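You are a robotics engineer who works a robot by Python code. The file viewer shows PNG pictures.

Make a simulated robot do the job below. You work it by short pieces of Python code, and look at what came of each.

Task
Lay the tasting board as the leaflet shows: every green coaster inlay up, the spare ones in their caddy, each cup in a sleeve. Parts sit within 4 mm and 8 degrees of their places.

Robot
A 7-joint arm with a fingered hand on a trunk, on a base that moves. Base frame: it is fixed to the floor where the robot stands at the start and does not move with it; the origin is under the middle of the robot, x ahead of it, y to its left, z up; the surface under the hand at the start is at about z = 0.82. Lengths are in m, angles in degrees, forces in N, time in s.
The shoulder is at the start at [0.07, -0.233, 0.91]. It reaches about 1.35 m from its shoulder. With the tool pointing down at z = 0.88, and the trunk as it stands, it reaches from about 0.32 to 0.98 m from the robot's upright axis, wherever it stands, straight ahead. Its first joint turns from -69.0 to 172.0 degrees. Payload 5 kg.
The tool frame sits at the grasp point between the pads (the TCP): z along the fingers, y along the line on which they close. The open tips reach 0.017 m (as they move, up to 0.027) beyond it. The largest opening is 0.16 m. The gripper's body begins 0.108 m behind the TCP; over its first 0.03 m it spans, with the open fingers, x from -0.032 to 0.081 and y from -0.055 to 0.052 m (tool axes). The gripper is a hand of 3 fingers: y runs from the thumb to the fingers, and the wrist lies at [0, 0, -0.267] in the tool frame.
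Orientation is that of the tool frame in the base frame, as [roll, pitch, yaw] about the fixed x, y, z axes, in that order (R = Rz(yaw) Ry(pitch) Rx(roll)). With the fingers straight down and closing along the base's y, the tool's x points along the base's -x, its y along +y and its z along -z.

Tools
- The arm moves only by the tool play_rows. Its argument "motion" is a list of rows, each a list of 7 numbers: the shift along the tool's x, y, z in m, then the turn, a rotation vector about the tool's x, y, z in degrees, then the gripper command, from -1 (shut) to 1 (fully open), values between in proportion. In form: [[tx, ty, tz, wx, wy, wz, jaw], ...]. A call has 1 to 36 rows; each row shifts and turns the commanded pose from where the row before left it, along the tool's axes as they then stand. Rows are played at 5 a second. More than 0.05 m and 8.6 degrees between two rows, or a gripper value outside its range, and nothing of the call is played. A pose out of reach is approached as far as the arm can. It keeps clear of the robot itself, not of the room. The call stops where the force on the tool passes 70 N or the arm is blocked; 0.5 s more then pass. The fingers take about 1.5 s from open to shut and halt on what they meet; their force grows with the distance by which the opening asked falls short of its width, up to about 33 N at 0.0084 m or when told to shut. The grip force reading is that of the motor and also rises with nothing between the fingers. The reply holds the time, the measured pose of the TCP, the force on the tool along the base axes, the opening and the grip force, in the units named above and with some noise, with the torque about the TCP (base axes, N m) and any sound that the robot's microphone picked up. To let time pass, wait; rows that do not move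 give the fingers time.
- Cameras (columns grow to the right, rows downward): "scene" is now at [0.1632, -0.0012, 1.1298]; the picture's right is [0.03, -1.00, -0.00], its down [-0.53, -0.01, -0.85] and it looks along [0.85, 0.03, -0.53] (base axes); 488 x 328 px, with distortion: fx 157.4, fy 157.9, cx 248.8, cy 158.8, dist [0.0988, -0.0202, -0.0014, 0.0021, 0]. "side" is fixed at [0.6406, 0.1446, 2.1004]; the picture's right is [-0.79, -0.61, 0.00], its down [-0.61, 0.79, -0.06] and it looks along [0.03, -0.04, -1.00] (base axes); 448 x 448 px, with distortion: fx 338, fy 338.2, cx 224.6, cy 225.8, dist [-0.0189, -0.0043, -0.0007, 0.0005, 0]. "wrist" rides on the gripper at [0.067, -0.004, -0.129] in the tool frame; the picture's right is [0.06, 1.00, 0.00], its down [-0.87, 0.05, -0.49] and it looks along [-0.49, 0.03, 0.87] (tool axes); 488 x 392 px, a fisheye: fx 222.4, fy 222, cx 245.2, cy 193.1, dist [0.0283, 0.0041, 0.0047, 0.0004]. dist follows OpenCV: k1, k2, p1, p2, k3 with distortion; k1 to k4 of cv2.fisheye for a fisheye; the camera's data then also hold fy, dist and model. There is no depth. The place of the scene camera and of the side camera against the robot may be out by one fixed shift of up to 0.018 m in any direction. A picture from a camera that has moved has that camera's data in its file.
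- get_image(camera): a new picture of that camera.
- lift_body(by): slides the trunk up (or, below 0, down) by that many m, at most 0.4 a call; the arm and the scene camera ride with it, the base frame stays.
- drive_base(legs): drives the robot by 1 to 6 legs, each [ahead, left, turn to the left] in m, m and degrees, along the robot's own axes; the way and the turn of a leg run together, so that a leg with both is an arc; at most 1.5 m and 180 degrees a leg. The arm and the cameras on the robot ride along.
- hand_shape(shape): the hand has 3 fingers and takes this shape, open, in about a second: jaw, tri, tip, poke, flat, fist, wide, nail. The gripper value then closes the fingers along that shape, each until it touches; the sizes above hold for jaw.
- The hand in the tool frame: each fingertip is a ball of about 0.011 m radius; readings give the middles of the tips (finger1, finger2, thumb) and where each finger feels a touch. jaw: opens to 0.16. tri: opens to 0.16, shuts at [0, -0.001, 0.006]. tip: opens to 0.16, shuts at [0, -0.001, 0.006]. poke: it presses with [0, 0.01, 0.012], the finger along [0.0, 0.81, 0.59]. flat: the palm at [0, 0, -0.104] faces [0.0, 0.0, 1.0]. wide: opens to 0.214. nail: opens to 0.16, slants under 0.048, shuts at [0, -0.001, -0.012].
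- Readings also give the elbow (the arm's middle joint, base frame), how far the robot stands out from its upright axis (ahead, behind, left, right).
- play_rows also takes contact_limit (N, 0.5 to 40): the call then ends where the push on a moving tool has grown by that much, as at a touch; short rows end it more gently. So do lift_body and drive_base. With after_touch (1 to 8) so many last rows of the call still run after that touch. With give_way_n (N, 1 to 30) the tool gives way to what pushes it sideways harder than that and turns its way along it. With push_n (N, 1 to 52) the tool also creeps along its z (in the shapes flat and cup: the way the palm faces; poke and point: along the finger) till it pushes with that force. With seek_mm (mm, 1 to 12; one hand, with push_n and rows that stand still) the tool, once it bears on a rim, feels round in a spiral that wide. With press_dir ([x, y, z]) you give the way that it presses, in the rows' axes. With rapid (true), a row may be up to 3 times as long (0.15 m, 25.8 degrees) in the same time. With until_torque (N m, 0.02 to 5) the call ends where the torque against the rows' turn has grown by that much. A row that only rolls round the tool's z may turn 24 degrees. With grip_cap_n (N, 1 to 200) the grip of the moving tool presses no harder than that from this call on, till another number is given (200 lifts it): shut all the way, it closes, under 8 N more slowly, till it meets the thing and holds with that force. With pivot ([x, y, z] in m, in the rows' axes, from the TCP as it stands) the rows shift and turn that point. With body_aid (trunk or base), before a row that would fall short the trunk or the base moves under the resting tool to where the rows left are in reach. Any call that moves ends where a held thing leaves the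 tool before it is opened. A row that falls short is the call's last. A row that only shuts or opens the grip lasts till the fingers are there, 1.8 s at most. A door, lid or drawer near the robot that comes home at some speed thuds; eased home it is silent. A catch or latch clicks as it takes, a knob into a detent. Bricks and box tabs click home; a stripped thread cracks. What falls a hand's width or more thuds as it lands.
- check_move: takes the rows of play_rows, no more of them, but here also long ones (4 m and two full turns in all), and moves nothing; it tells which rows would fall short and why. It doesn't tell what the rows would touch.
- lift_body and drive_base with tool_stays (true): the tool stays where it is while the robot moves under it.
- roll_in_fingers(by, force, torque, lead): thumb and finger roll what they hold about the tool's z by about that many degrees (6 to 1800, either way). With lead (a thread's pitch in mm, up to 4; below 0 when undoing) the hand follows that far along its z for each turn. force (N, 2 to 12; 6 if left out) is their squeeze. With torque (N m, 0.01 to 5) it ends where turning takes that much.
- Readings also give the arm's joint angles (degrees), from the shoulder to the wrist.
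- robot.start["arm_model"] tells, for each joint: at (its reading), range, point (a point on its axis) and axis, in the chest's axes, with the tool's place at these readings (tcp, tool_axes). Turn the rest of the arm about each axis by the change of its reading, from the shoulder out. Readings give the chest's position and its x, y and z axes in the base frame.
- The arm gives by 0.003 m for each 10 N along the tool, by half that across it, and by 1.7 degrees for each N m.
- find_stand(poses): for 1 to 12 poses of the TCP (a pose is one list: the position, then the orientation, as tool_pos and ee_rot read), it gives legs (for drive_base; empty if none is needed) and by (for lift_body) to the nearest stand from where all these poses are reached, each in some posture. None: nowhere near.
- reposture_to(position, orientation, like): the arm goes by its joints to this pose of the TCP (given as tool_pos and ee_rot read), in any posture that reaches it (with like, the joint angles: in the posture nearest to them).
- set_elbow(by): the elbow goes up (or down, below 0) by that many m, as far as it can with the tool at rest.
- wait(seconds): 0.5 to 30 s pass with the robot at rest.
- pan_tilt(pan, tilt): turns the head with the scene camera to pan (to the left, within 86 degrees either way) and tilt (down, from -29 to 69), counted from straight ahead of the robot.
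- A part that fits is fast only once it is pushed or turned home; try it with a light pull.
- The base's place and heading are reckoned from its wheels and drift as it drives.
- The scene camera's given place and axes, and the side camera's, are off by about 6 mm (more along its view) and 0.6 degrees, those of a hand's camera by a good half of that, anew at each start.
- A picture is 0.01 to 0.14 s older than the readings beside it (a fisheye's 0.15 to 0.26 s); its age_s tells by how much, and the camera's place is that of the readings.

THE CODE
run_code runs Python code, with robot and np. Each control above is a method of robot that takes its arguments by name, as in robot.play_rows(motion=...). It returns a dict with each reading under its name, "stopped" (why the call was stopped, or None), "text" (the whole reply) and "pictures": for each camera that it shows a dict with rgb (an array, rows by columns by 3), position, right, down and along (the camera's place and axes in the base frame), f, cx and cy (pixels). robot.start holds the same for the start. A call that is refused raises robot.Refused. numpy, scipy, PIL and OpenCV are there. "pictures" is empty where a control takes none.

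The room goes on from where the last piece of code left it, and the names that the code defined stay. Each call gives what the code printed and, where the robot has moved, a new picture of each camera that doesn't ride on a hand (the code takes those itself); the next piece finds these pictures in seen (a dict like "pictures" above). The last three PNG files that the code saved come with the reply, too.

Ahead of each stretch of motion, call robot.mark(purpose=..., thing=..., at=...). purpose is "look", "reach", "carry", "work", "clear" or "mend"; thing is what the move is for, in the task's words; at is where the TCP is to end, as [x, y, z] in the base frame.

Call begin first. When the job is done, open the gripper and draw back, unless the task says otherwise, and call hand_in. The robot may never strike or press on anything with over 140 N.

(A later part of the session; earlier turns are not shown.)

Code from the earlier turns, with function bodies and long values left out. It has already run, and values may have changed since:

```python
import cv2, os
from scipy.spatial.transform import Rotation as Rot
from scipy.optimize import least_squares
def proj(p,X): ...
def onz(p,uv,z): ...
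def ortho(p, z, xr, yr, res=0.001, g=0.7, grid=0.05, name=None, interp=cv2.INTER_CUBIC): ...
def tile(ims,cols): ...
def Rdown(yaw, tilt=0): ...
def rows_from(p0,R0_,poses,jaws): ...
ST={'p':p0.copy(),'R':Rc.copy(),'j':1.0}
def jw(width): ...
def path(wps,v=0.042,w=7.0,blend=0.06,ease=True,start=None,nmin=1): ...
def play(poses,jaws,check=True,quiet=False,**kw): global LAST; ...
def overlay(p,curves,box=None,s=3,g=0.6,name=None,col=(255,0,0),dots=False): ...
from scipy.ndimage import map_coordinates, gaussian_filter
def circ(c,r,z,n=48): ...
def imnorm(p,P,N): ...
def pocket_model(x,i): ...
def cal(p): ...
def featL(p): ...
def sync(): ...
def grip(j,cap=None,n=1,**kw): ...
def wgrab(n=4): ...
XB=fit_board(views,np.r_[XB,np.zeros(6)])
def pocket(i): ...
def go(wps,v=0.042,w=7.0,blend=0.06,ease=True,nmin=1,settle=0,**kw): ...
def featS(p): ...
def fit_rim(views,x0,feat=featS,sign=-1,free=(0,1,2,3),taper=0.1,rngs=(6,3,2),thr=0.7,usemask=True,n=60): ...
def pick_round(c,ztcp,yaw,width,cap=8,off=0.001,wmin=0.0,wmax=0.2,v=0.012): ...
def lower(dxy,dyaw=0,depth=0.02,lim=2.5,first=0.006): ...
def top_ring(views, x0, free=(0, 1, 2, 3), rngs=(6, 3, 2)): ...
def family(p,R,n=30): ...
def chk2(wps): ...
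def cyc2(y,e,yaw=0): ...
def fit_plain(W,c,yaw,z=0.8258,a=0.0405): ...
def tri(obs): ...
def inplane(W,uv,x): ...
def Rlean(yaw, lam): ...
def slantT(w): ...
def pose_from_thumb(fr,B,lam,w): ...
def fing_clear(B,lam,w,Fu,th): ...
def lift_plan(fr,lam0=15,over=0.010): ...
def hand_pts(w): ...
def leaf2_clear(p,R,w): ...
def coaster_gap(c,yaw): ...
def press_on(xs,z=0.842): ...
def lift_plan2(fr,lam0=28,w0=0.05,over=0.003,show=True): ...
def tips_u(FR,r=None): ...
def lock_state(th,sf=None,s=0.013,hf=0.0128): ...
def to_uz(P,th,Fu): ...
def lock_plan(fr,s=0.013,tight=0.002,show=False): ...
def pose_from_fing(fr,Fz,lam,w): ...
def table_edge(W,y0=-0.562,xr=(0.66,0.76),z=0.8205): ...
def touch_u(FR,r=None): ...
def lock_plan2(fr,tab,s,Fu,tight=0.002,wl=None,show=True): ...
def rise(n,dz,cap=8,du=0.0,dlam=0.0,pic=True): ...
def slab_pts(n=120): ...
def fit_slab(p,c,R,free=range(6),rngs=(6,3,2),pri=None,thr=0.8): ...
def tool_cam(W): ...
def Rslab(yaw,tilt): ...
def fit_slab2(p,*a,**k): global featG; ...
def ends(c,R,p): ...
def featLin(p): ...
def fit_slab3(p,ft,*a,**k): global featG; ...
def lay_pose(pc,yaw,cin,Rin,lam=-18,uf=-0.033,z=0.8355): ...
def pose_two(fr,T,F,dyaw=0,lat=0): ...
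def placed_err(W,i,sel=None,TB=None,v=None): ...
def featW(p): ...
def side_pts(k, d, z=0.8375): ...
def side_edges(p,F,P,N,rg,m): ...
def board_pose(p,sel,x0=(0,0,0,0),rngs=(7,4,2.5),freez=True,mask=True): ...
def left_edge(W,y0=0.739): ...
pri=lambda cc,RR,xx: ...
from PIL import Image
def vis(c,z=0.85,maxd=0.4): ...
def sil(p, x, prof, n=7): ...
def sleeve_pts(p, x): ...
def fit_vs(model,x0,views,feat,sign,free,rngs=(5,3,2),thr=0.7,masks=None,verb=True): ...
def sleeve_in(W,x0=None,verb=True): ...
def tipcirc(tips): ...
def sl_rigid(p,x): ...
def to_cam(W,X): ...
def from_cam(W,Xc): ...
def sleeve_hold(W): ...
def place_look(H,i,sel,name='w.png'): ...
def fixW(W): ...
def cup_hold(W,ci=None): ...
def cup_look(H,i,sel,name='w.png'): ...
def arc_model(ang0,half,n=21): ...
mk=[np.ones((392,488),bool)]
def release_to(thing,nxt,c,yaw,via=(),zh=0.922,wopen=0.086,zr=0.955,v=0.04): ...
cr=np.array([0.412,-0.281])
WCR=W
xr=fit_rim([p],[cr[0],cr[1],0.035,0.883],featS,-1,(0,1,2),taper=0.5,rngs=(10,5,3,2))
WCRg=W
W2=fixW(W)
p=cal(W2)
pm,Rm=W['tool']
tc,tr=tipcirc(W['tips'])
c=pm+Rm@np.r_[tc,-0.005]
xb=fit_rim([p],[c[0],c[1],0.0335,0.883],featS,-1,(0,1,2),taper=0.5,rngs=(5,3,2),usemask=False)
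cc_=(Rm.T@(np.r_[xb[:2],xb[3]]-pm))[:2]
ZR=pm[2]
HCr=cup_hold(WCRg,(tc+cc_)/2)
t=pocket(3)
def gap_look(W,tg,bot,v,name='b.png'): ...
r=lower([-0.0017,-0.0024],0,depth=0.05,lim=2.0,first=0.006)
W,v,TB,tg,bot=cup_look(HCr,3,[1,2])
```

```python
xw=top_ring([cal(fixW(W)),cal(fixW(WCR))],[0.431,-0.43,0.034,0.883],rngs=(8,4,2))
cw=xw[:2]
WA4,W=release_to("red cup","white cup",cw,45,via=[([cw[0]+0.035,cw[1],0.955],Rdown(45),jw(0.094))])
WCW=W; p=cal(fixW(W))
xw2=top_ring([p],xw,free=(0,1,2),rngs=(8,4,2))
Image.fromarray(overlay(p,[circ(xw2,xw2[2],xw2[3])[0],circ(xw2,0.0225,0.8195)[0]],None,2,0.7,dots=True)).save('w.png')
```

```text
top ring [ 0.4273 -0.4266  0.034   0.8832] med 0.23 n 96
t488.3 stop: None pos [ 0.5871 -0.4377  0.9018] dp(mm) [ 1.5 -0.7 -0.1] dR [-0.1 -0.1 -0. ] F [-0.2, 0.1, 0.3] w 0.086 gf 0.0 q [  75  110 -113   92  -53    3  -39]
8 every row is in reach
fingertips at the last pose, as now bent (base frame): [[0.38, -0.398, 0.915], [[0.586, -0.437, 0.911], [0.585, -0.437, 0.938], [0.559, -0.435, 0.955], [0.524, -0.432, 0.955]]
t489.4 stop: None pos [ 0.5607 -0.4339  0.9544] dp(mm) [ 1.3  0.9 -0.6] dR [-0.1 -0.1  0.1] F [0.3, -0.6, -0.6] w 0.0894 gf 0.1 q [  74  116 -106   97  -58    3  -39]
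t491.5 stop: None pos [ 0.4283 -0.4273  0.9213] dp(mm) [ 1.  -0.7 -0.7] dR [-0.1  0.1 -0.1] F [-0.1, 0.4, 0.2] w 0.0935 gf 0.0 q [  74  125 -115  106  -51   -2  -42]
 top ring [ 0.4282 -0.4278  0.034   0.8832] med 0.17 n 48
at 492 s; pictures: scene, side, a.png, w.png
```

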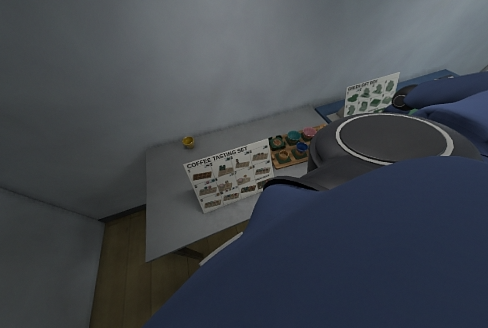

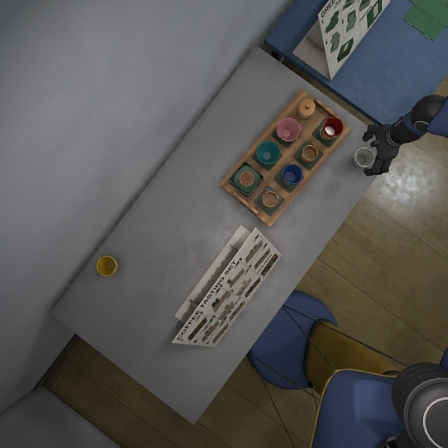

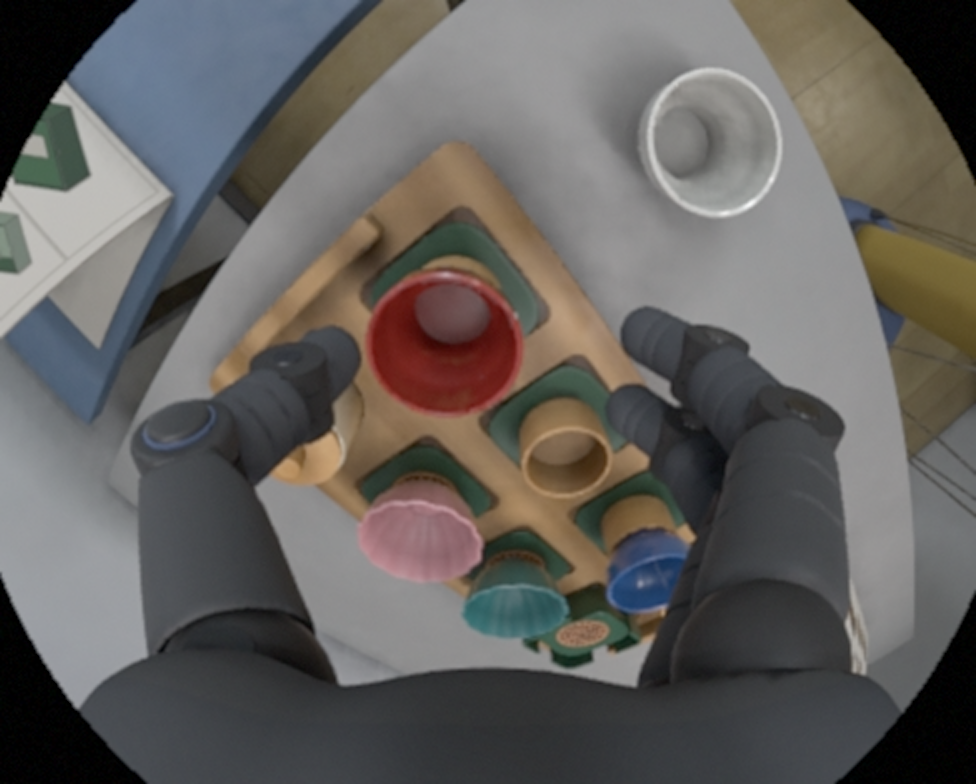

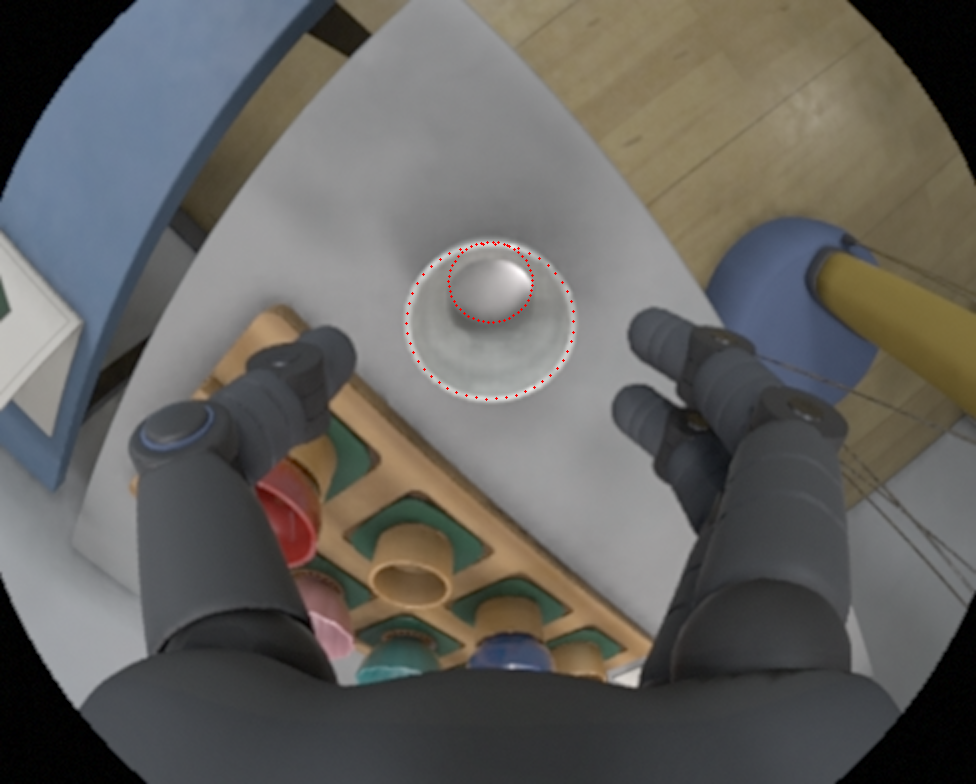

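```python
r=pick_round([0.4281,-0.4276],0.877,45,0.090,cap=10,wmin=0.055,wmax=0.075)
W=wgrab(4); WCWg=W; W2=fixW(W); p=cal(W2); pm,Rm=W['tool']
tc,tr=tipcirc(W['tips']); print('tips',tc*1e3,tr)
c=pm+Rm@np.r_[tc,-0.005]
xb=top_ring([p],[c[0],c[1],0.034,0.883],free=(0,1,2),rngs=(5,3,2))
cc_=(Rm.T@(np.r_[xb[:2],xb[3]]-pm))[:2]; print(np.round(cc_*1e3,1)); ZR=pm[2]
HCw=cup_hold(WCWg,(tc+cc_)/2)
t=pocket(0)
robot.mark(purpose="carry",thing="white cup",at=[float(t[0]),float(t[1]),0.90])
sync()
r=go([([0.43,-0.42,0.94],Rdown(45)),([0.515,-0.135,0.96],),([t[0]-0.015,t[1]-0.005,0.957],),([t[0]+0.002,t[1]-0.002,0.943],)],v=0.04,blend=0.04,settle=2)
W,v,TB,tg,bot=cup_look(HCw,0,[1,2])
xo,xi=gap_look(W,tg,bot,v)
```

```text
t493.0 stop: None pos [ 0.4301 -0.4254  0.8787] dp(mm) [1.3 2.9 1.7] dR [ 0.1  0.1 -0.2] F [-0.6, 0.1, 0.0] w 0.0899 gf 0.2 q [  76  122 -122  103  -46   -2  -42]
t494.9 stop: None pos [ 0.4304 -0.4253  0.8788] dp(mm) [1.6 3.  1.8] dR [-0.  -0.  -0.2] F [-1.0, 0.3, 0.4] w 0.0605 gf 10.1 q [  76  122 -122  104  -46   -2  -42]
  [[0.015, 0.0432, 0.0061], [-0.0145, 0.0392, 0.0061], [0.0001, -0.0408, 0.0053]] [[0.0148, 0.0338, 0.0059], [-0.0126, 0.0322, 0.006], [0.0012, -0.0324, 0.0037]] [-0.16, -0.1, 0.08]
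tips [5.6275 1.541 ] 0.04270029086595351
 top ring [ 0.4275 -0.4256  0.0346  0.883 ] med 0.14 n 33
[2.2 1.9]
t498.9 stop: None pos [ 0.6056 -0.0976  0.9421] dp(mm) [-1.7 -1.9 -0.9] dR [ 0.2  0.1 -0.1] F [0.2, 0.2, -1.6] w 0.0602 gf 9.9 q [  76   98 -105  122  -64  -13    0]
 board dx,dy,dyaw,dz [-0.67 -2.56  0.    0.65] med 0.07 4 44
top [ 0.6029 -0.0985  0.9462] bottom [ 0.6029 -0.0986  0.8827] target [ 0.6046 -0.0963  0.8752] err mm [-1.7 -2.4  7.5]
 fit [ 0.6062 -0.0973  0.0278  0.8412] med 0.20 n 21
 fit [ 0.606  -0.0972  0.0255  0.8752] med 0.23 n 18
at 499 s; pictures: scene, side, w.png, b.png
```

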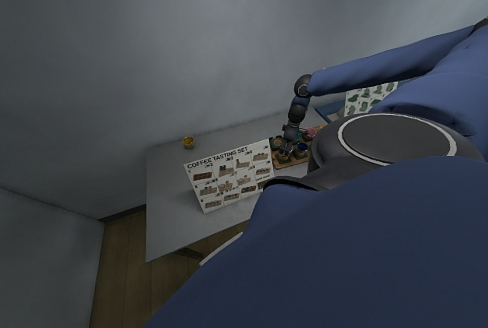

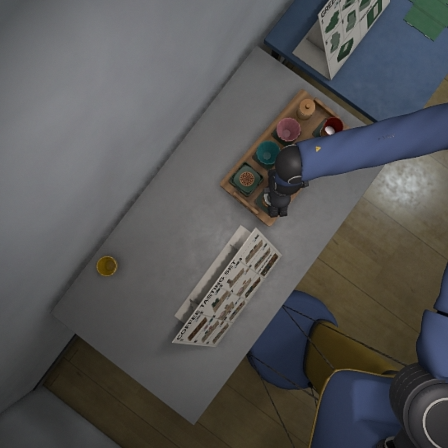

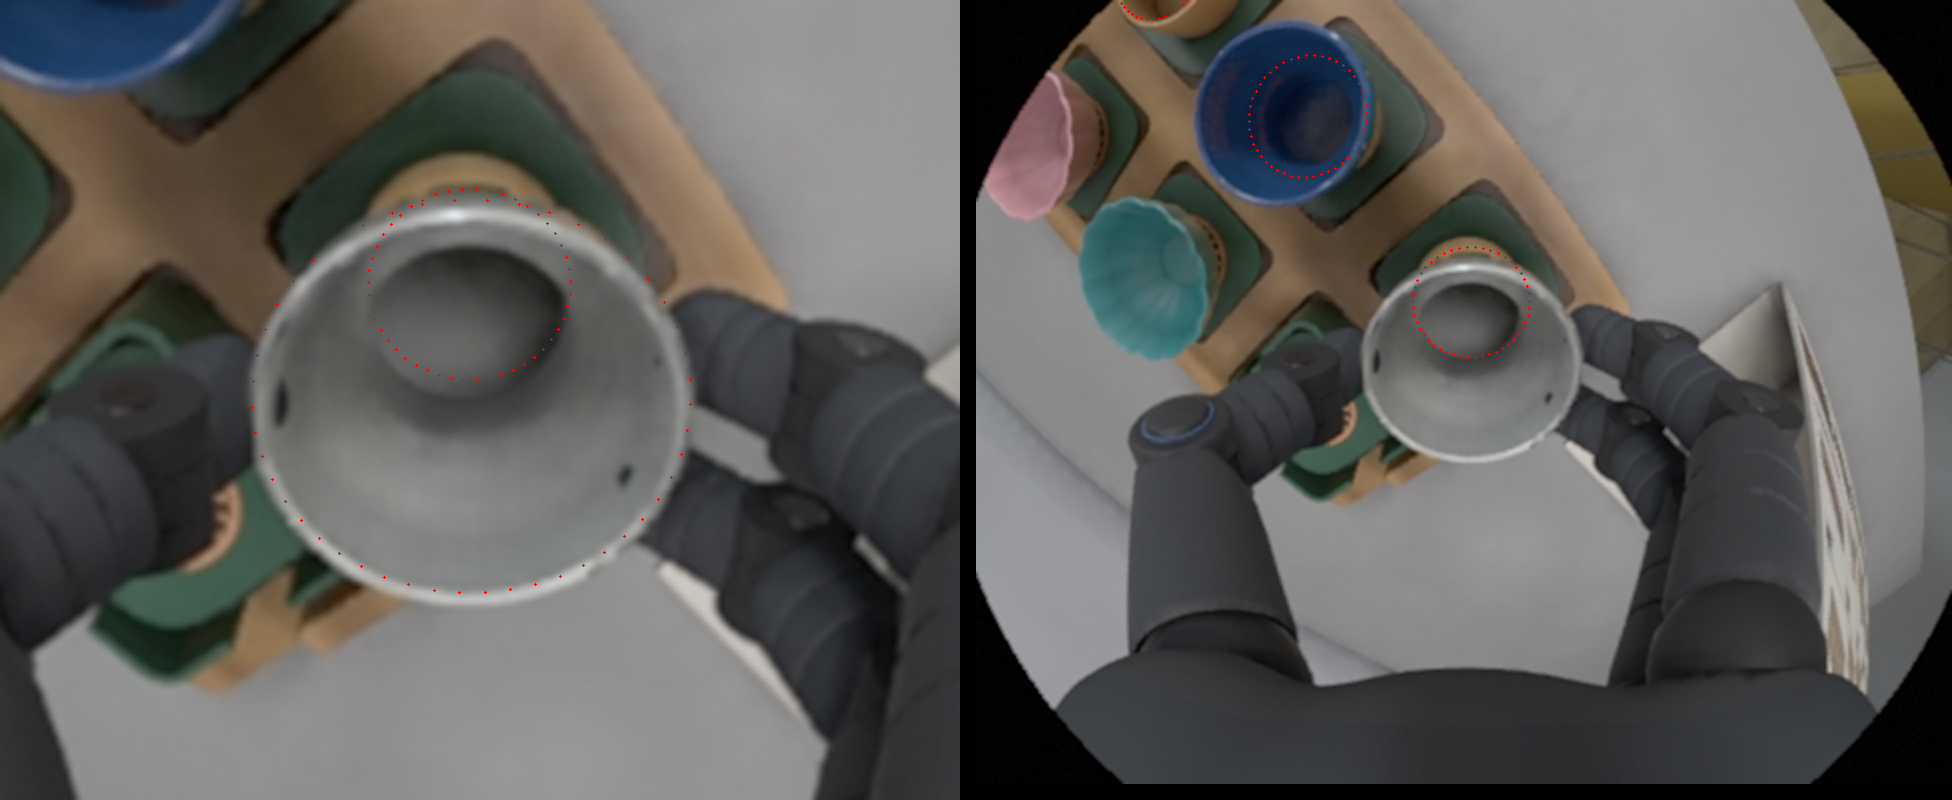

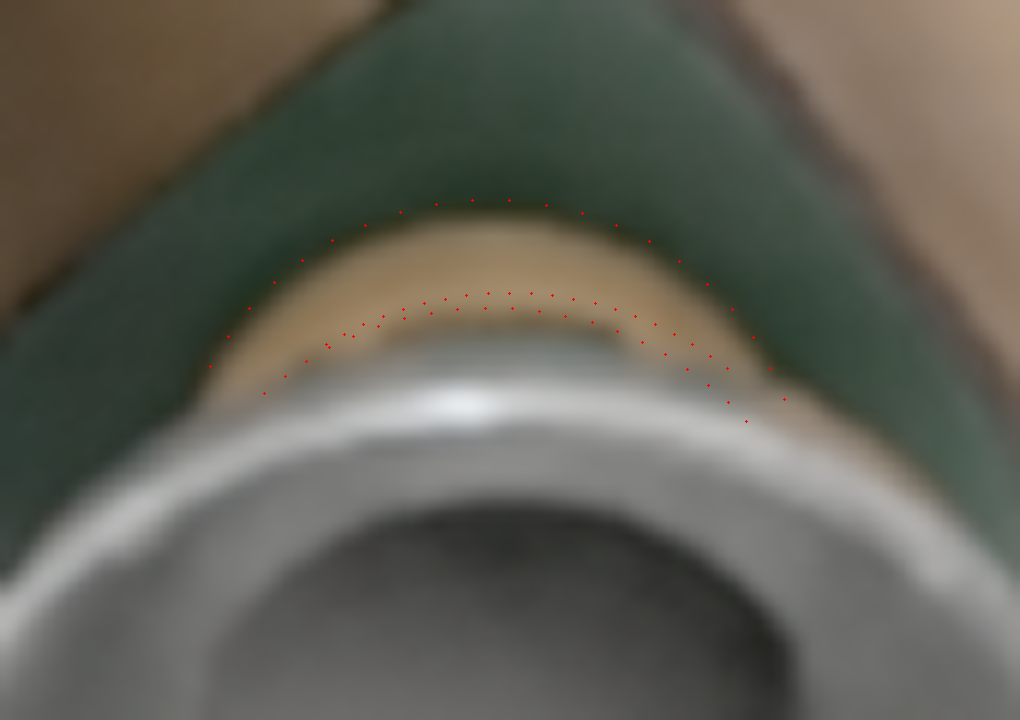

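```python
p=cal(W); top=from_cam(W,HCw[0])
xt=top_ring([p],[top[0],top[1],0.0343,top[2]],free=(0,1,2),rngs=(4,2))
d=(xo[:2]+xi[:2])/2-xt[:2]; print('corr',d*1e3)
d=d+np.array([-0.0002,0.0002])
r=lower(d,0,depth=0.048,lim=2.0,first=0.003)
print(r['stopped'],r.get('mean force'),r['contact_force'],r['grip_width'],'rise',r['tool_pos'][2]-ZR)
W,v,TB,tg,bot=cup_look(HCw,0,[1,2])
```

```text
top ring [ 0.6046 -0.0973  0.0344  0.9462] med 0.22 n 19
corr [1.5117 0.0694]
t500.4 stop: stopped in row 5: the force on the tool changed by as much as was asked; the commanded pose now lies on the row's line, as far along as the tool got pos [ 0.607  -0.098   0.9318] dp(mm) [ 0.1 -0.7 37.7] dR [-0.1  0.1 -0. ] F [0.3, -0.2, -0.6] w 0.0599 gf 10.0 q [  75   98 -105  121  -63  -14    0]
stopped in row 5: the force on the tool changed by as much as was asked; the commanded pose now lies on the row's line, as far along as the tool got None [0.3, -0.2, -0.6] 0.0599 rise 0.052999999999999936
 board dx,dy,dyaw,dz [-1.35 -0.15 -0.01 -1.61] med 0.07 3 47
top [ 0.6027 -0.0991  0.9351] bottom [ 0.6026 -0.0992  0.8716] target [ 0.604  -0.0939  0.8729] err mm [-1.4 -5.3 -1.3]
at 500 s; pictures: scene, side, w.png
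```

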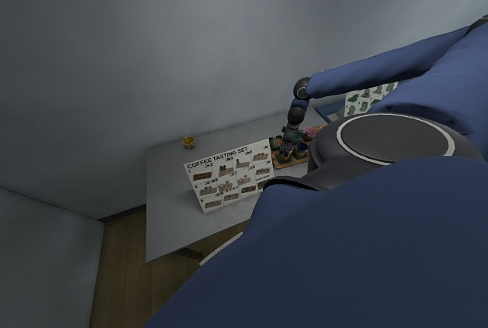

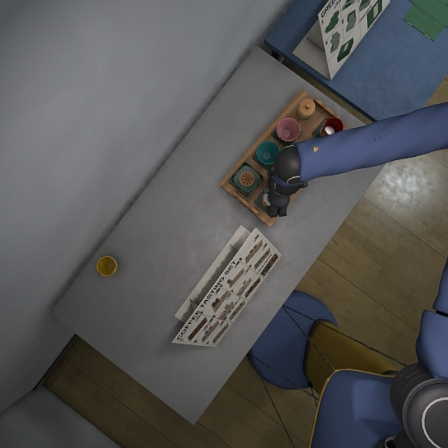

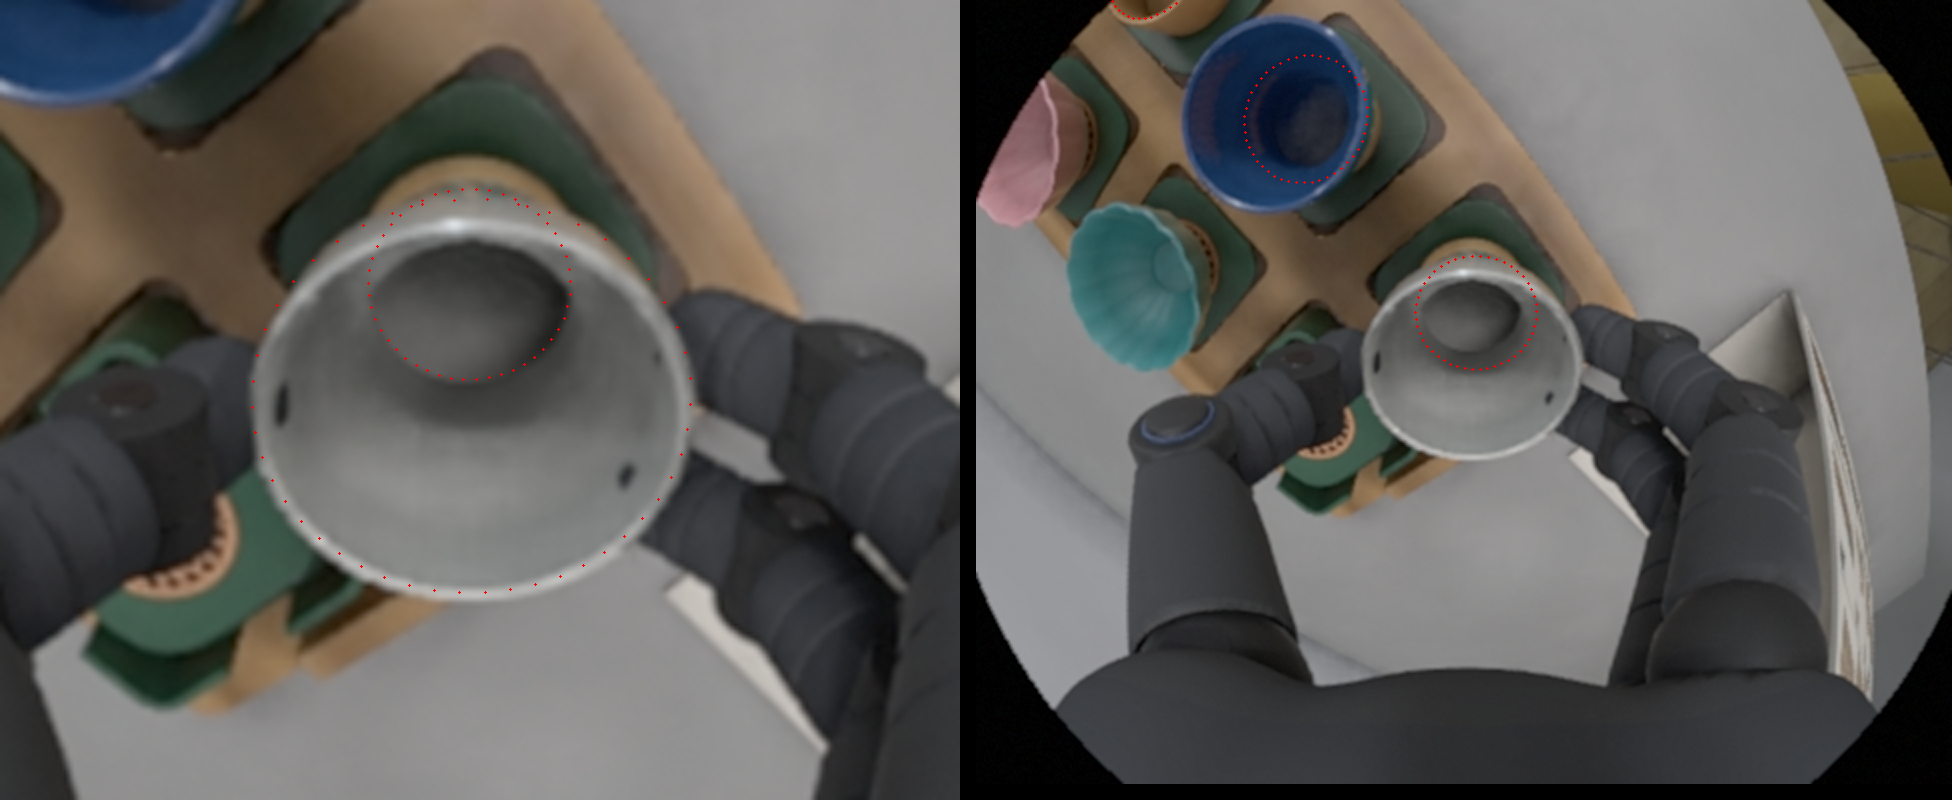

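```python
WCW2=W
ims=[overlay(cal(w_),[],(180,105,315,245),6,0.7) for w_ in (WCWg,WCW2)]
Image.fromarray(tile(ims,2)).save('a.png')
def ridge(p,P,N,rg=3):
    F=gaussian_filter(featL(p),0.7)-gaussian_filter(featL(p),2.5); uv,n=imnorm(p,P,N); s=np.arange(-rg,rg+1e-6,0.25); q=uv[:,None]+s[None,:,None]*n[:,None]
    pr=map_coordinates(F,[q[...,1],q[...,0]],order=1,mode='nearest'); i=pr.argmax(1); ok=(pr.max(1)>1.0)&(i>0)&(i<len(s)-1)
    return uv+s[i][:,None]*n,n,ok
def cup_pose(W,c0,r=0.0343):
    p=cal(W); x=np.r_[c0,0,0]
    def mod(x):
        P,N=circ((0,0),r,0,60); R=Rot.from_rotvec(np.radians([x[3],x[4],0])).as_matrix(); return P@R.T+x[:3],N@R.T
    for rg in (5,3,2):
        e,n,ok=ridge(p,*mod(x),rg)
        s=least_squares(lambda y:((proj(p,mod(y)[0])-e)*n).sum(1)[ok],x,loss='cauchy',f_scale=0.4,x_scale=[1e-3]*3+[1,1]); x=s.x
    R=Rot.from_rotvec(np.radians([x[3],x[4],0])).as_matrix(); pm,Rm=W['tool']
    print('rim',np.round(x[:3],4),'tilt',np.round(x[3:],1),'axis in tool',np.round(np.degrees(Rm.T@R[:,2])[:2],1),'med %.2f'%np.median(np.abs(s.fun)),ok.sum(),'foot',np.round(x[:3]-0.0635*R[:,2],4)); return x,R
for w_ in (WCWg,WCW2):
    x_,R_=cup_pose(w_,from_cam(w_,HCw[0]))
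xo,xi=gap_look(W,tg,bot,v)
```

```text
rim [ 0.4266 -0.4265  0.8825] tilt [ 0.3 -0.5] axis in tool [0.5 0.2] med 0.03 60 foot [ 0.4271 -0.4262  0.819 ]
rim [ 0.6043 -0.0975  0.9361] tilt [-2.4  2.5] axis in tool [-3.4  0.1] med 0.24 60 foot [ 0.6016 -0.1002  0.8727]
 fit [ 0.6034 -0.0965  0.0278  0.8389] med 0.28 n 20
 fit [ 0.607  -0.0907  0.0255  0.8729] med 0.26 n 8
at 500 s; pictures: a.png, b.png
```

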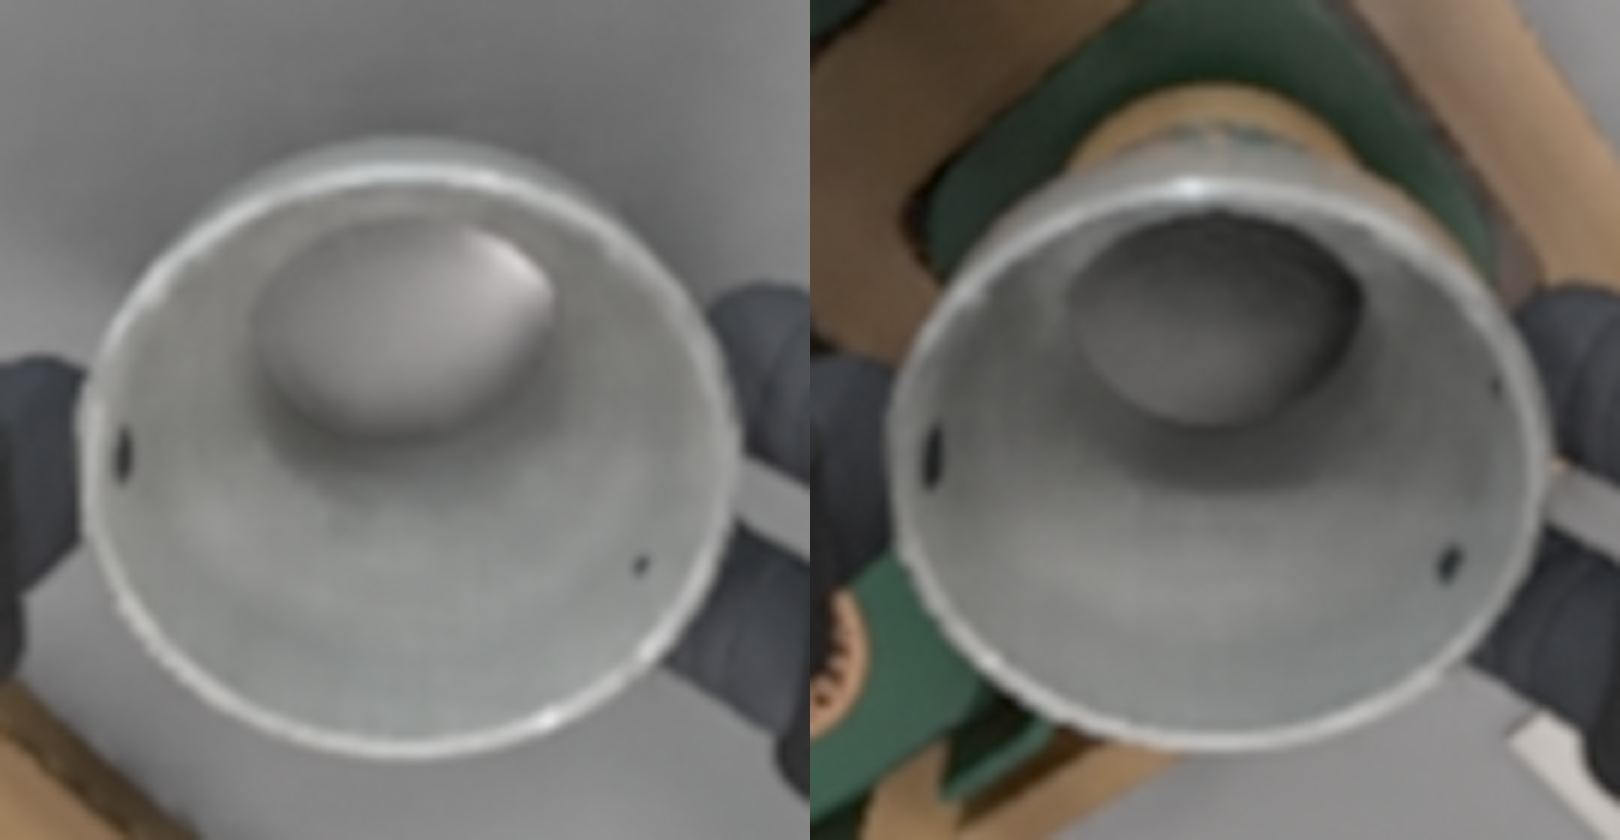

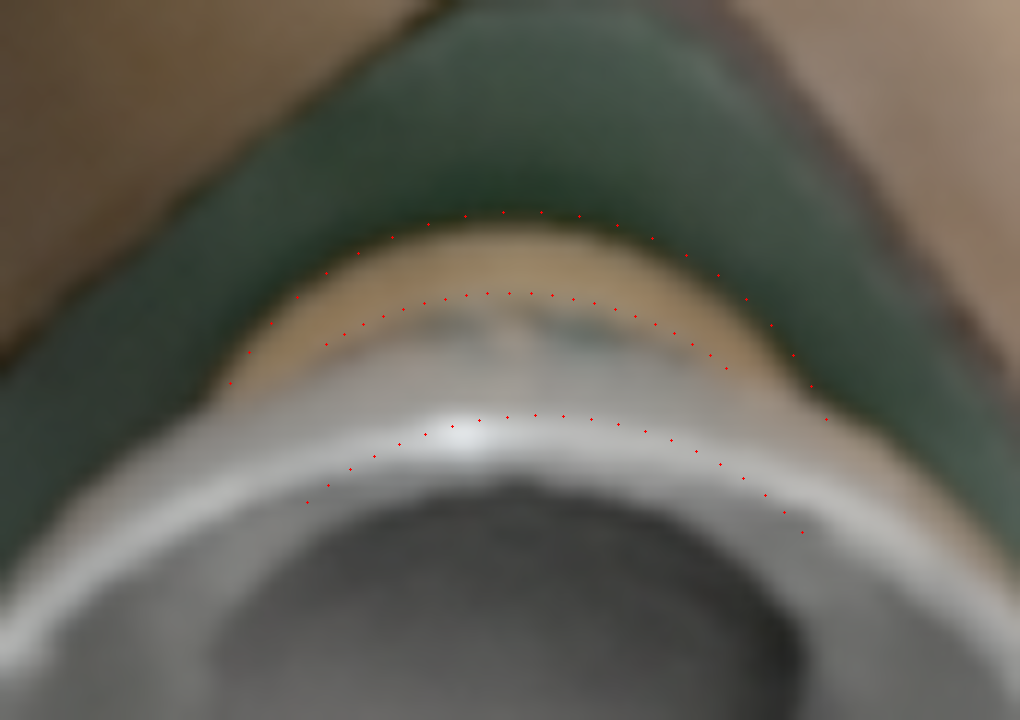

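```python
robot.mark(purpose="mend",thing="white cup",at=[0.606,-0.097,0.935])
W2=fixW(W); pm,Rm=W['tool']; off=W2['position']-W['position']
foot=x_[:3]-0.0635*R_[:,2]+off; slv=np.r_[xo[:2],0]+off; Rc=Rot.from_rotvec(np.radians([2.6,-2.8,0])).as_matrix()
fn=np.r_[slv[:2]+[0.0003,0.0003],foot[2]+0.004]; pn=fn+Rc@(pm-foot); print(pn-pm)
sync(); r=go([(pm+[0,0,0.003],),(pn,Rc@Rm)],v=0.003,w=1.5,blend=0.001,ease=False,settle=2)
W,v,TB,tg,bot=cup_look(HCw,0,[1,2])
x_,R_=cup_pose(W,from_cam(W,HCw[0])); foot=x_[:3]-0.0635*R_[:,2]
xo,xi=gap_look(W,tg,foot,v)
```

```text
[-0.0007  0.0013  0.0043]
t501.7 stop: None pos [ 0.6066 -0.0963  0.9364] dp(mm) [0.3 0.4 0.3] dR [-0.1 -0.2 -0.1] F [-0.8, 0.8, -0.5] w 0.0599 gf 10.4 q [  75  100 -106  122  -58  -14   -3]
 board dx,dy,dyaw,dz [-0.3  -2.38 -0.02  1.07] med 0.07 1 45
top [ 0.6028 -0.0974  0.9398] bottom [ 0.606  -0.0946  0.8765] target [ 0.6051 -0.0961  0.8756] err mm [0.9 1.5 0.9]
rim [ 0.6042 -0.0961  0.9411] tilt [-0.  -0.4] axis in tool [-3.6  0.1] med 0.23 60 foot [ 0.6046 -0.0961  0.8776]
 fit [ 0.6048 -0.0988  0.0278  0.8416] med 0.15 n 21
 fit [ 0.605  -0.0964  0.0255  0.8756] med 0.10 n 21
at 502 s; pictures: scene, side, w.png, b.png
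```

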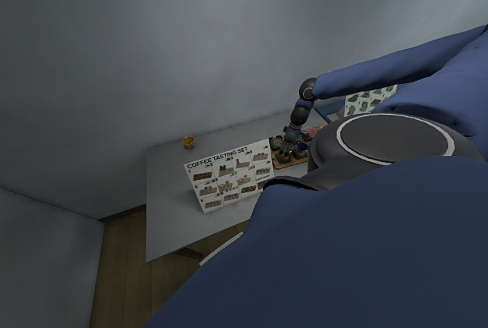

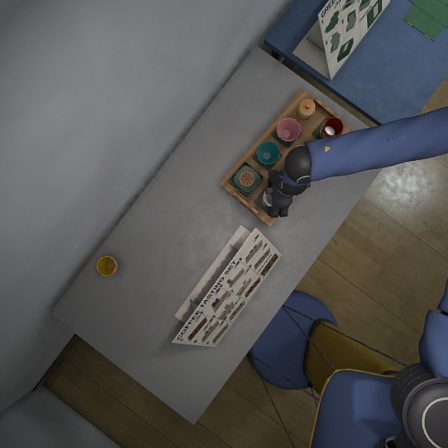

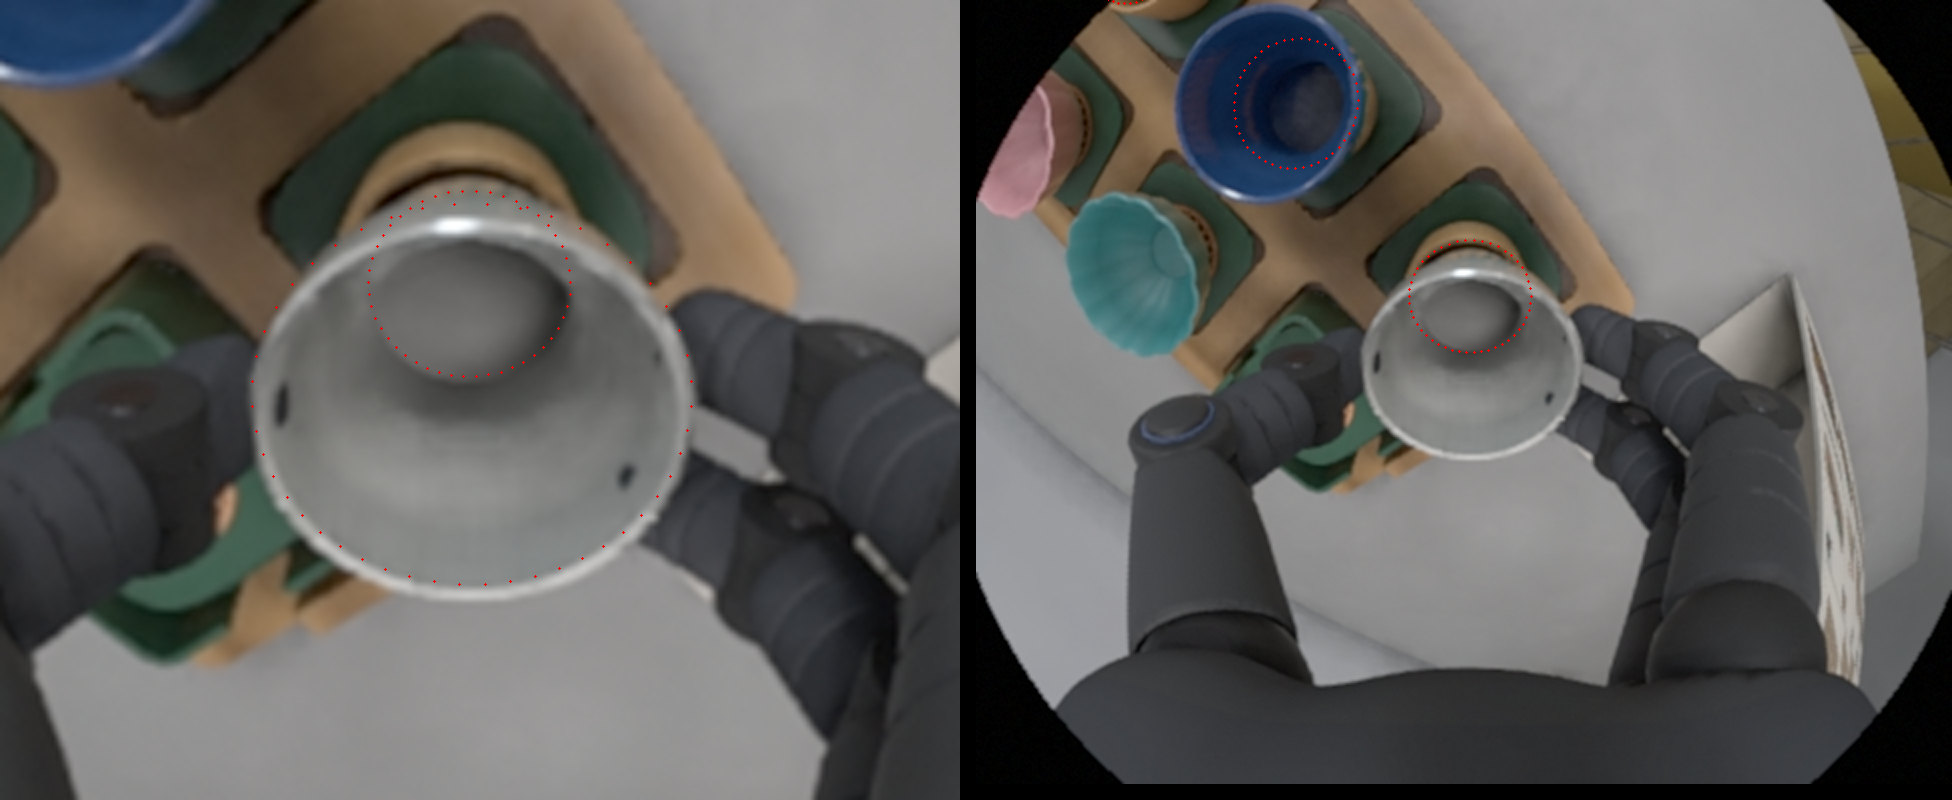

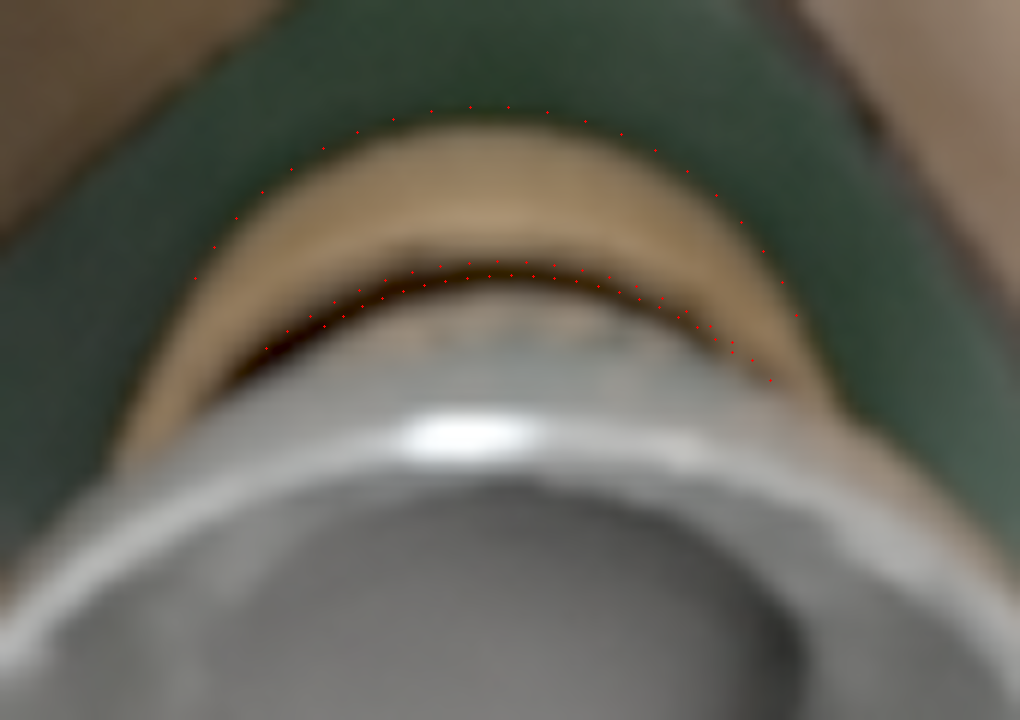

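```python
robot.mark(purpose="carry",thing="white cup",at=[0.607,-0.096,0.903])
r=lower([0.0005,-0.0001],0,depth=0.041,lim=2.0,first=0.002)
print(r['stopped'],r.get('mean force'),r['contact_force'],r['grip_width'],'rise',r['tool_pos'][2]-ZR)
W,v,TB,tg,bot=cup_look(HCw,0,[1,2])
x_,R_=cup_pose(W,from_cam(W,HCw[0])); foot=x_[:3]-0.0635*R_[:,2]; print('foot-target',(foot-TB(np.r_[pocket(0),0.8435]))*1e3)
```

```text
t504.4 stop: stopped in row 11: the force on the tool changed by as much as was asked; the commanded pose now lies on the row's line, as far along as the tool got pos [ 0.6063 -0.0955  0.9018] dp(mm) [-0.8  0.9  6.4] dR [-0. -0.  0.] F [0.1, 0.9, 0.0] w 0.0603 gf 10.2 q [  72   98 -108  120  -53  -15   -4]
stopped in row 11: the force on the tool changed by as much as was asked; the commanded pose now lies on the row's line, as far along as the tool got None [0.1, 0.9, 0.0] 0.0603 rise 0.02300000000000002
 board dx,dy,dyaw,dz [-0.48 -0.33 -0.18 -1.48] med 0.16 2 51
top [ 0.604  -0.0974  0.906 ] bottom [ 0.6072 -0.0946  0.8427] target [ 0.6054 -0.0939  0.873 ] err mm [  1.9  -0.7 -30.3]
rim [ 0.6053 -0.0965  0.9079] tilt [ 0.6 -1.1] axis in tool [-2.7  0.2] med 0.20 58 foot [ 0.6065 -0.0959  0.8445]
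foot-target [ 1.1511 -1.9629  2.4426]
at 504 s; pictures: scene, side, w.png
```

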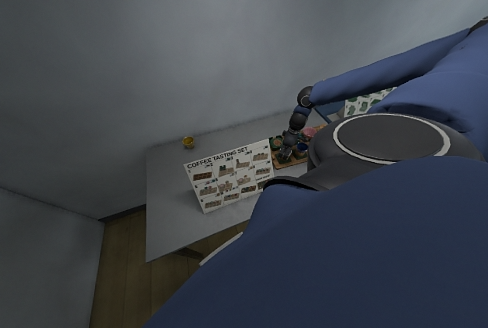

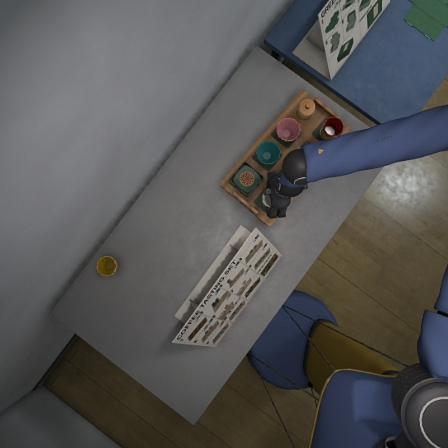

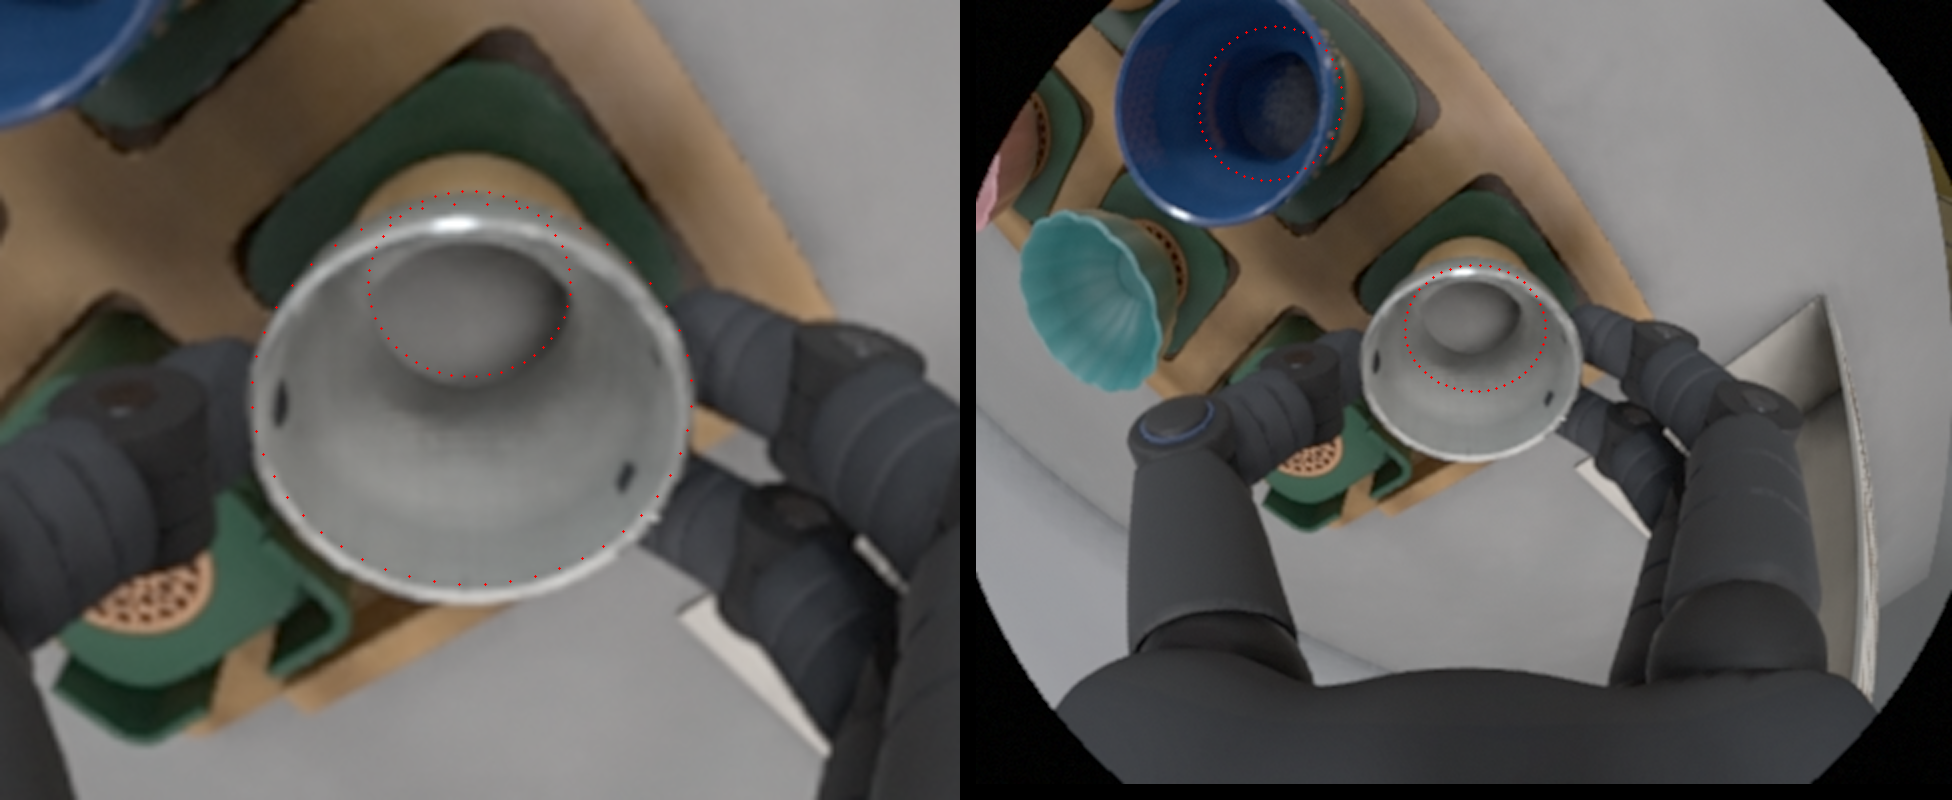

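```python
WCW3=W; p=cal(W); pm,Rm=W['tool']; a0=np.degrees(np.arctan2(Rm[1,0],Rm[0,0]))
v,TB=board_pose(p,[0,1,2]); tg=TB(np.r_[pocket(0),0.8405])
for f_,nm in ((featW,'W'),(featL,'L'),(featLin,'Lin')):
    xo=fit_vs(arc_model(a0,55),[tg[0],tg[1],0.0272,tg[2]],[p],f_,1 if nm=='Lin' else -1,(0,1),rngs=(4,2),masks=mk); print(nm,(xo[:2]-tg[:2])*1e3)
print(XB)
o=ortho(p,tg[2],(tg[0]-0.06,tg[0]+0.06),(tg[1]-0.06,tg[1]+0.06),0.00015,0.55,0,interp=cv2.INTER_LANCZOS4)
cv2.circle(o,(400,400),int(0.0272/0.00015),(255,0,0),1); cv2.drawMarker(o,(400,400),(255,0,0))
P=TB(pocket_model(XB,0)[0]); uv=proj(p,P); Q=onz(p,uv,tg[2])
for q in Q: cv2.circle(o,(int((tg[1]+0.06-q[1])/0.00015),int((tg[0]+0.06-q[0])/0.00015)),2,(255,255,0),-1)
Image.fromarray(o).save('a.png')
```

```text
board dx,dy,dyaw,dz [-0.48 -0.33 -0.18 -1.48] med 0.16 2 51
 fit [ 0.604  -0.0968  0.0272  0.839 ] med 0.20 n 21
W [-1.4134 -2.8749]
 fit [ 0.6053 -0.0967  0.0272  0.839 ] med 0.19 n 21
L [-0.1117 -2.7917]
 fit [ 0.6045 -0.0963  0.0272  0.839 ] med 0.21 n 20
Lin [-0.8559 -2.4232]
[-3.1905  0.8375  0.008   0.0006 -0.0007 -0.0004 -0.0687 -0.1935  0.0779  0.0016 -0.0039 -0.1025  0.6053 -0.0937  0.0854  0.5992 -0.207   0.0857  0.593
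 -0.3204  0.0858  0.5866 -0.4339  0.0856  0.7203 -0.1051  0.0995  0.7136 -0.2244  0.0849  0.7079 -0.338   0.0857  0.7017 -0.4434  0.0566 -0.0002  0.
  0.0001 -0.0118 -0.0432 -0.0234  0.0001  0.     -0.0003  0.005   0.1299  0.0595 -0.     -0.0001 -0.0001  0.0514 -0.0227  0.0043  0.0001 -0.0001  0.0006
 -0.0503  0.0052  0.0171 -0.      0.0001 -0.0002 -0.0016 -0.0447 -0.0451]
at 504 s; pictures: a.png
```

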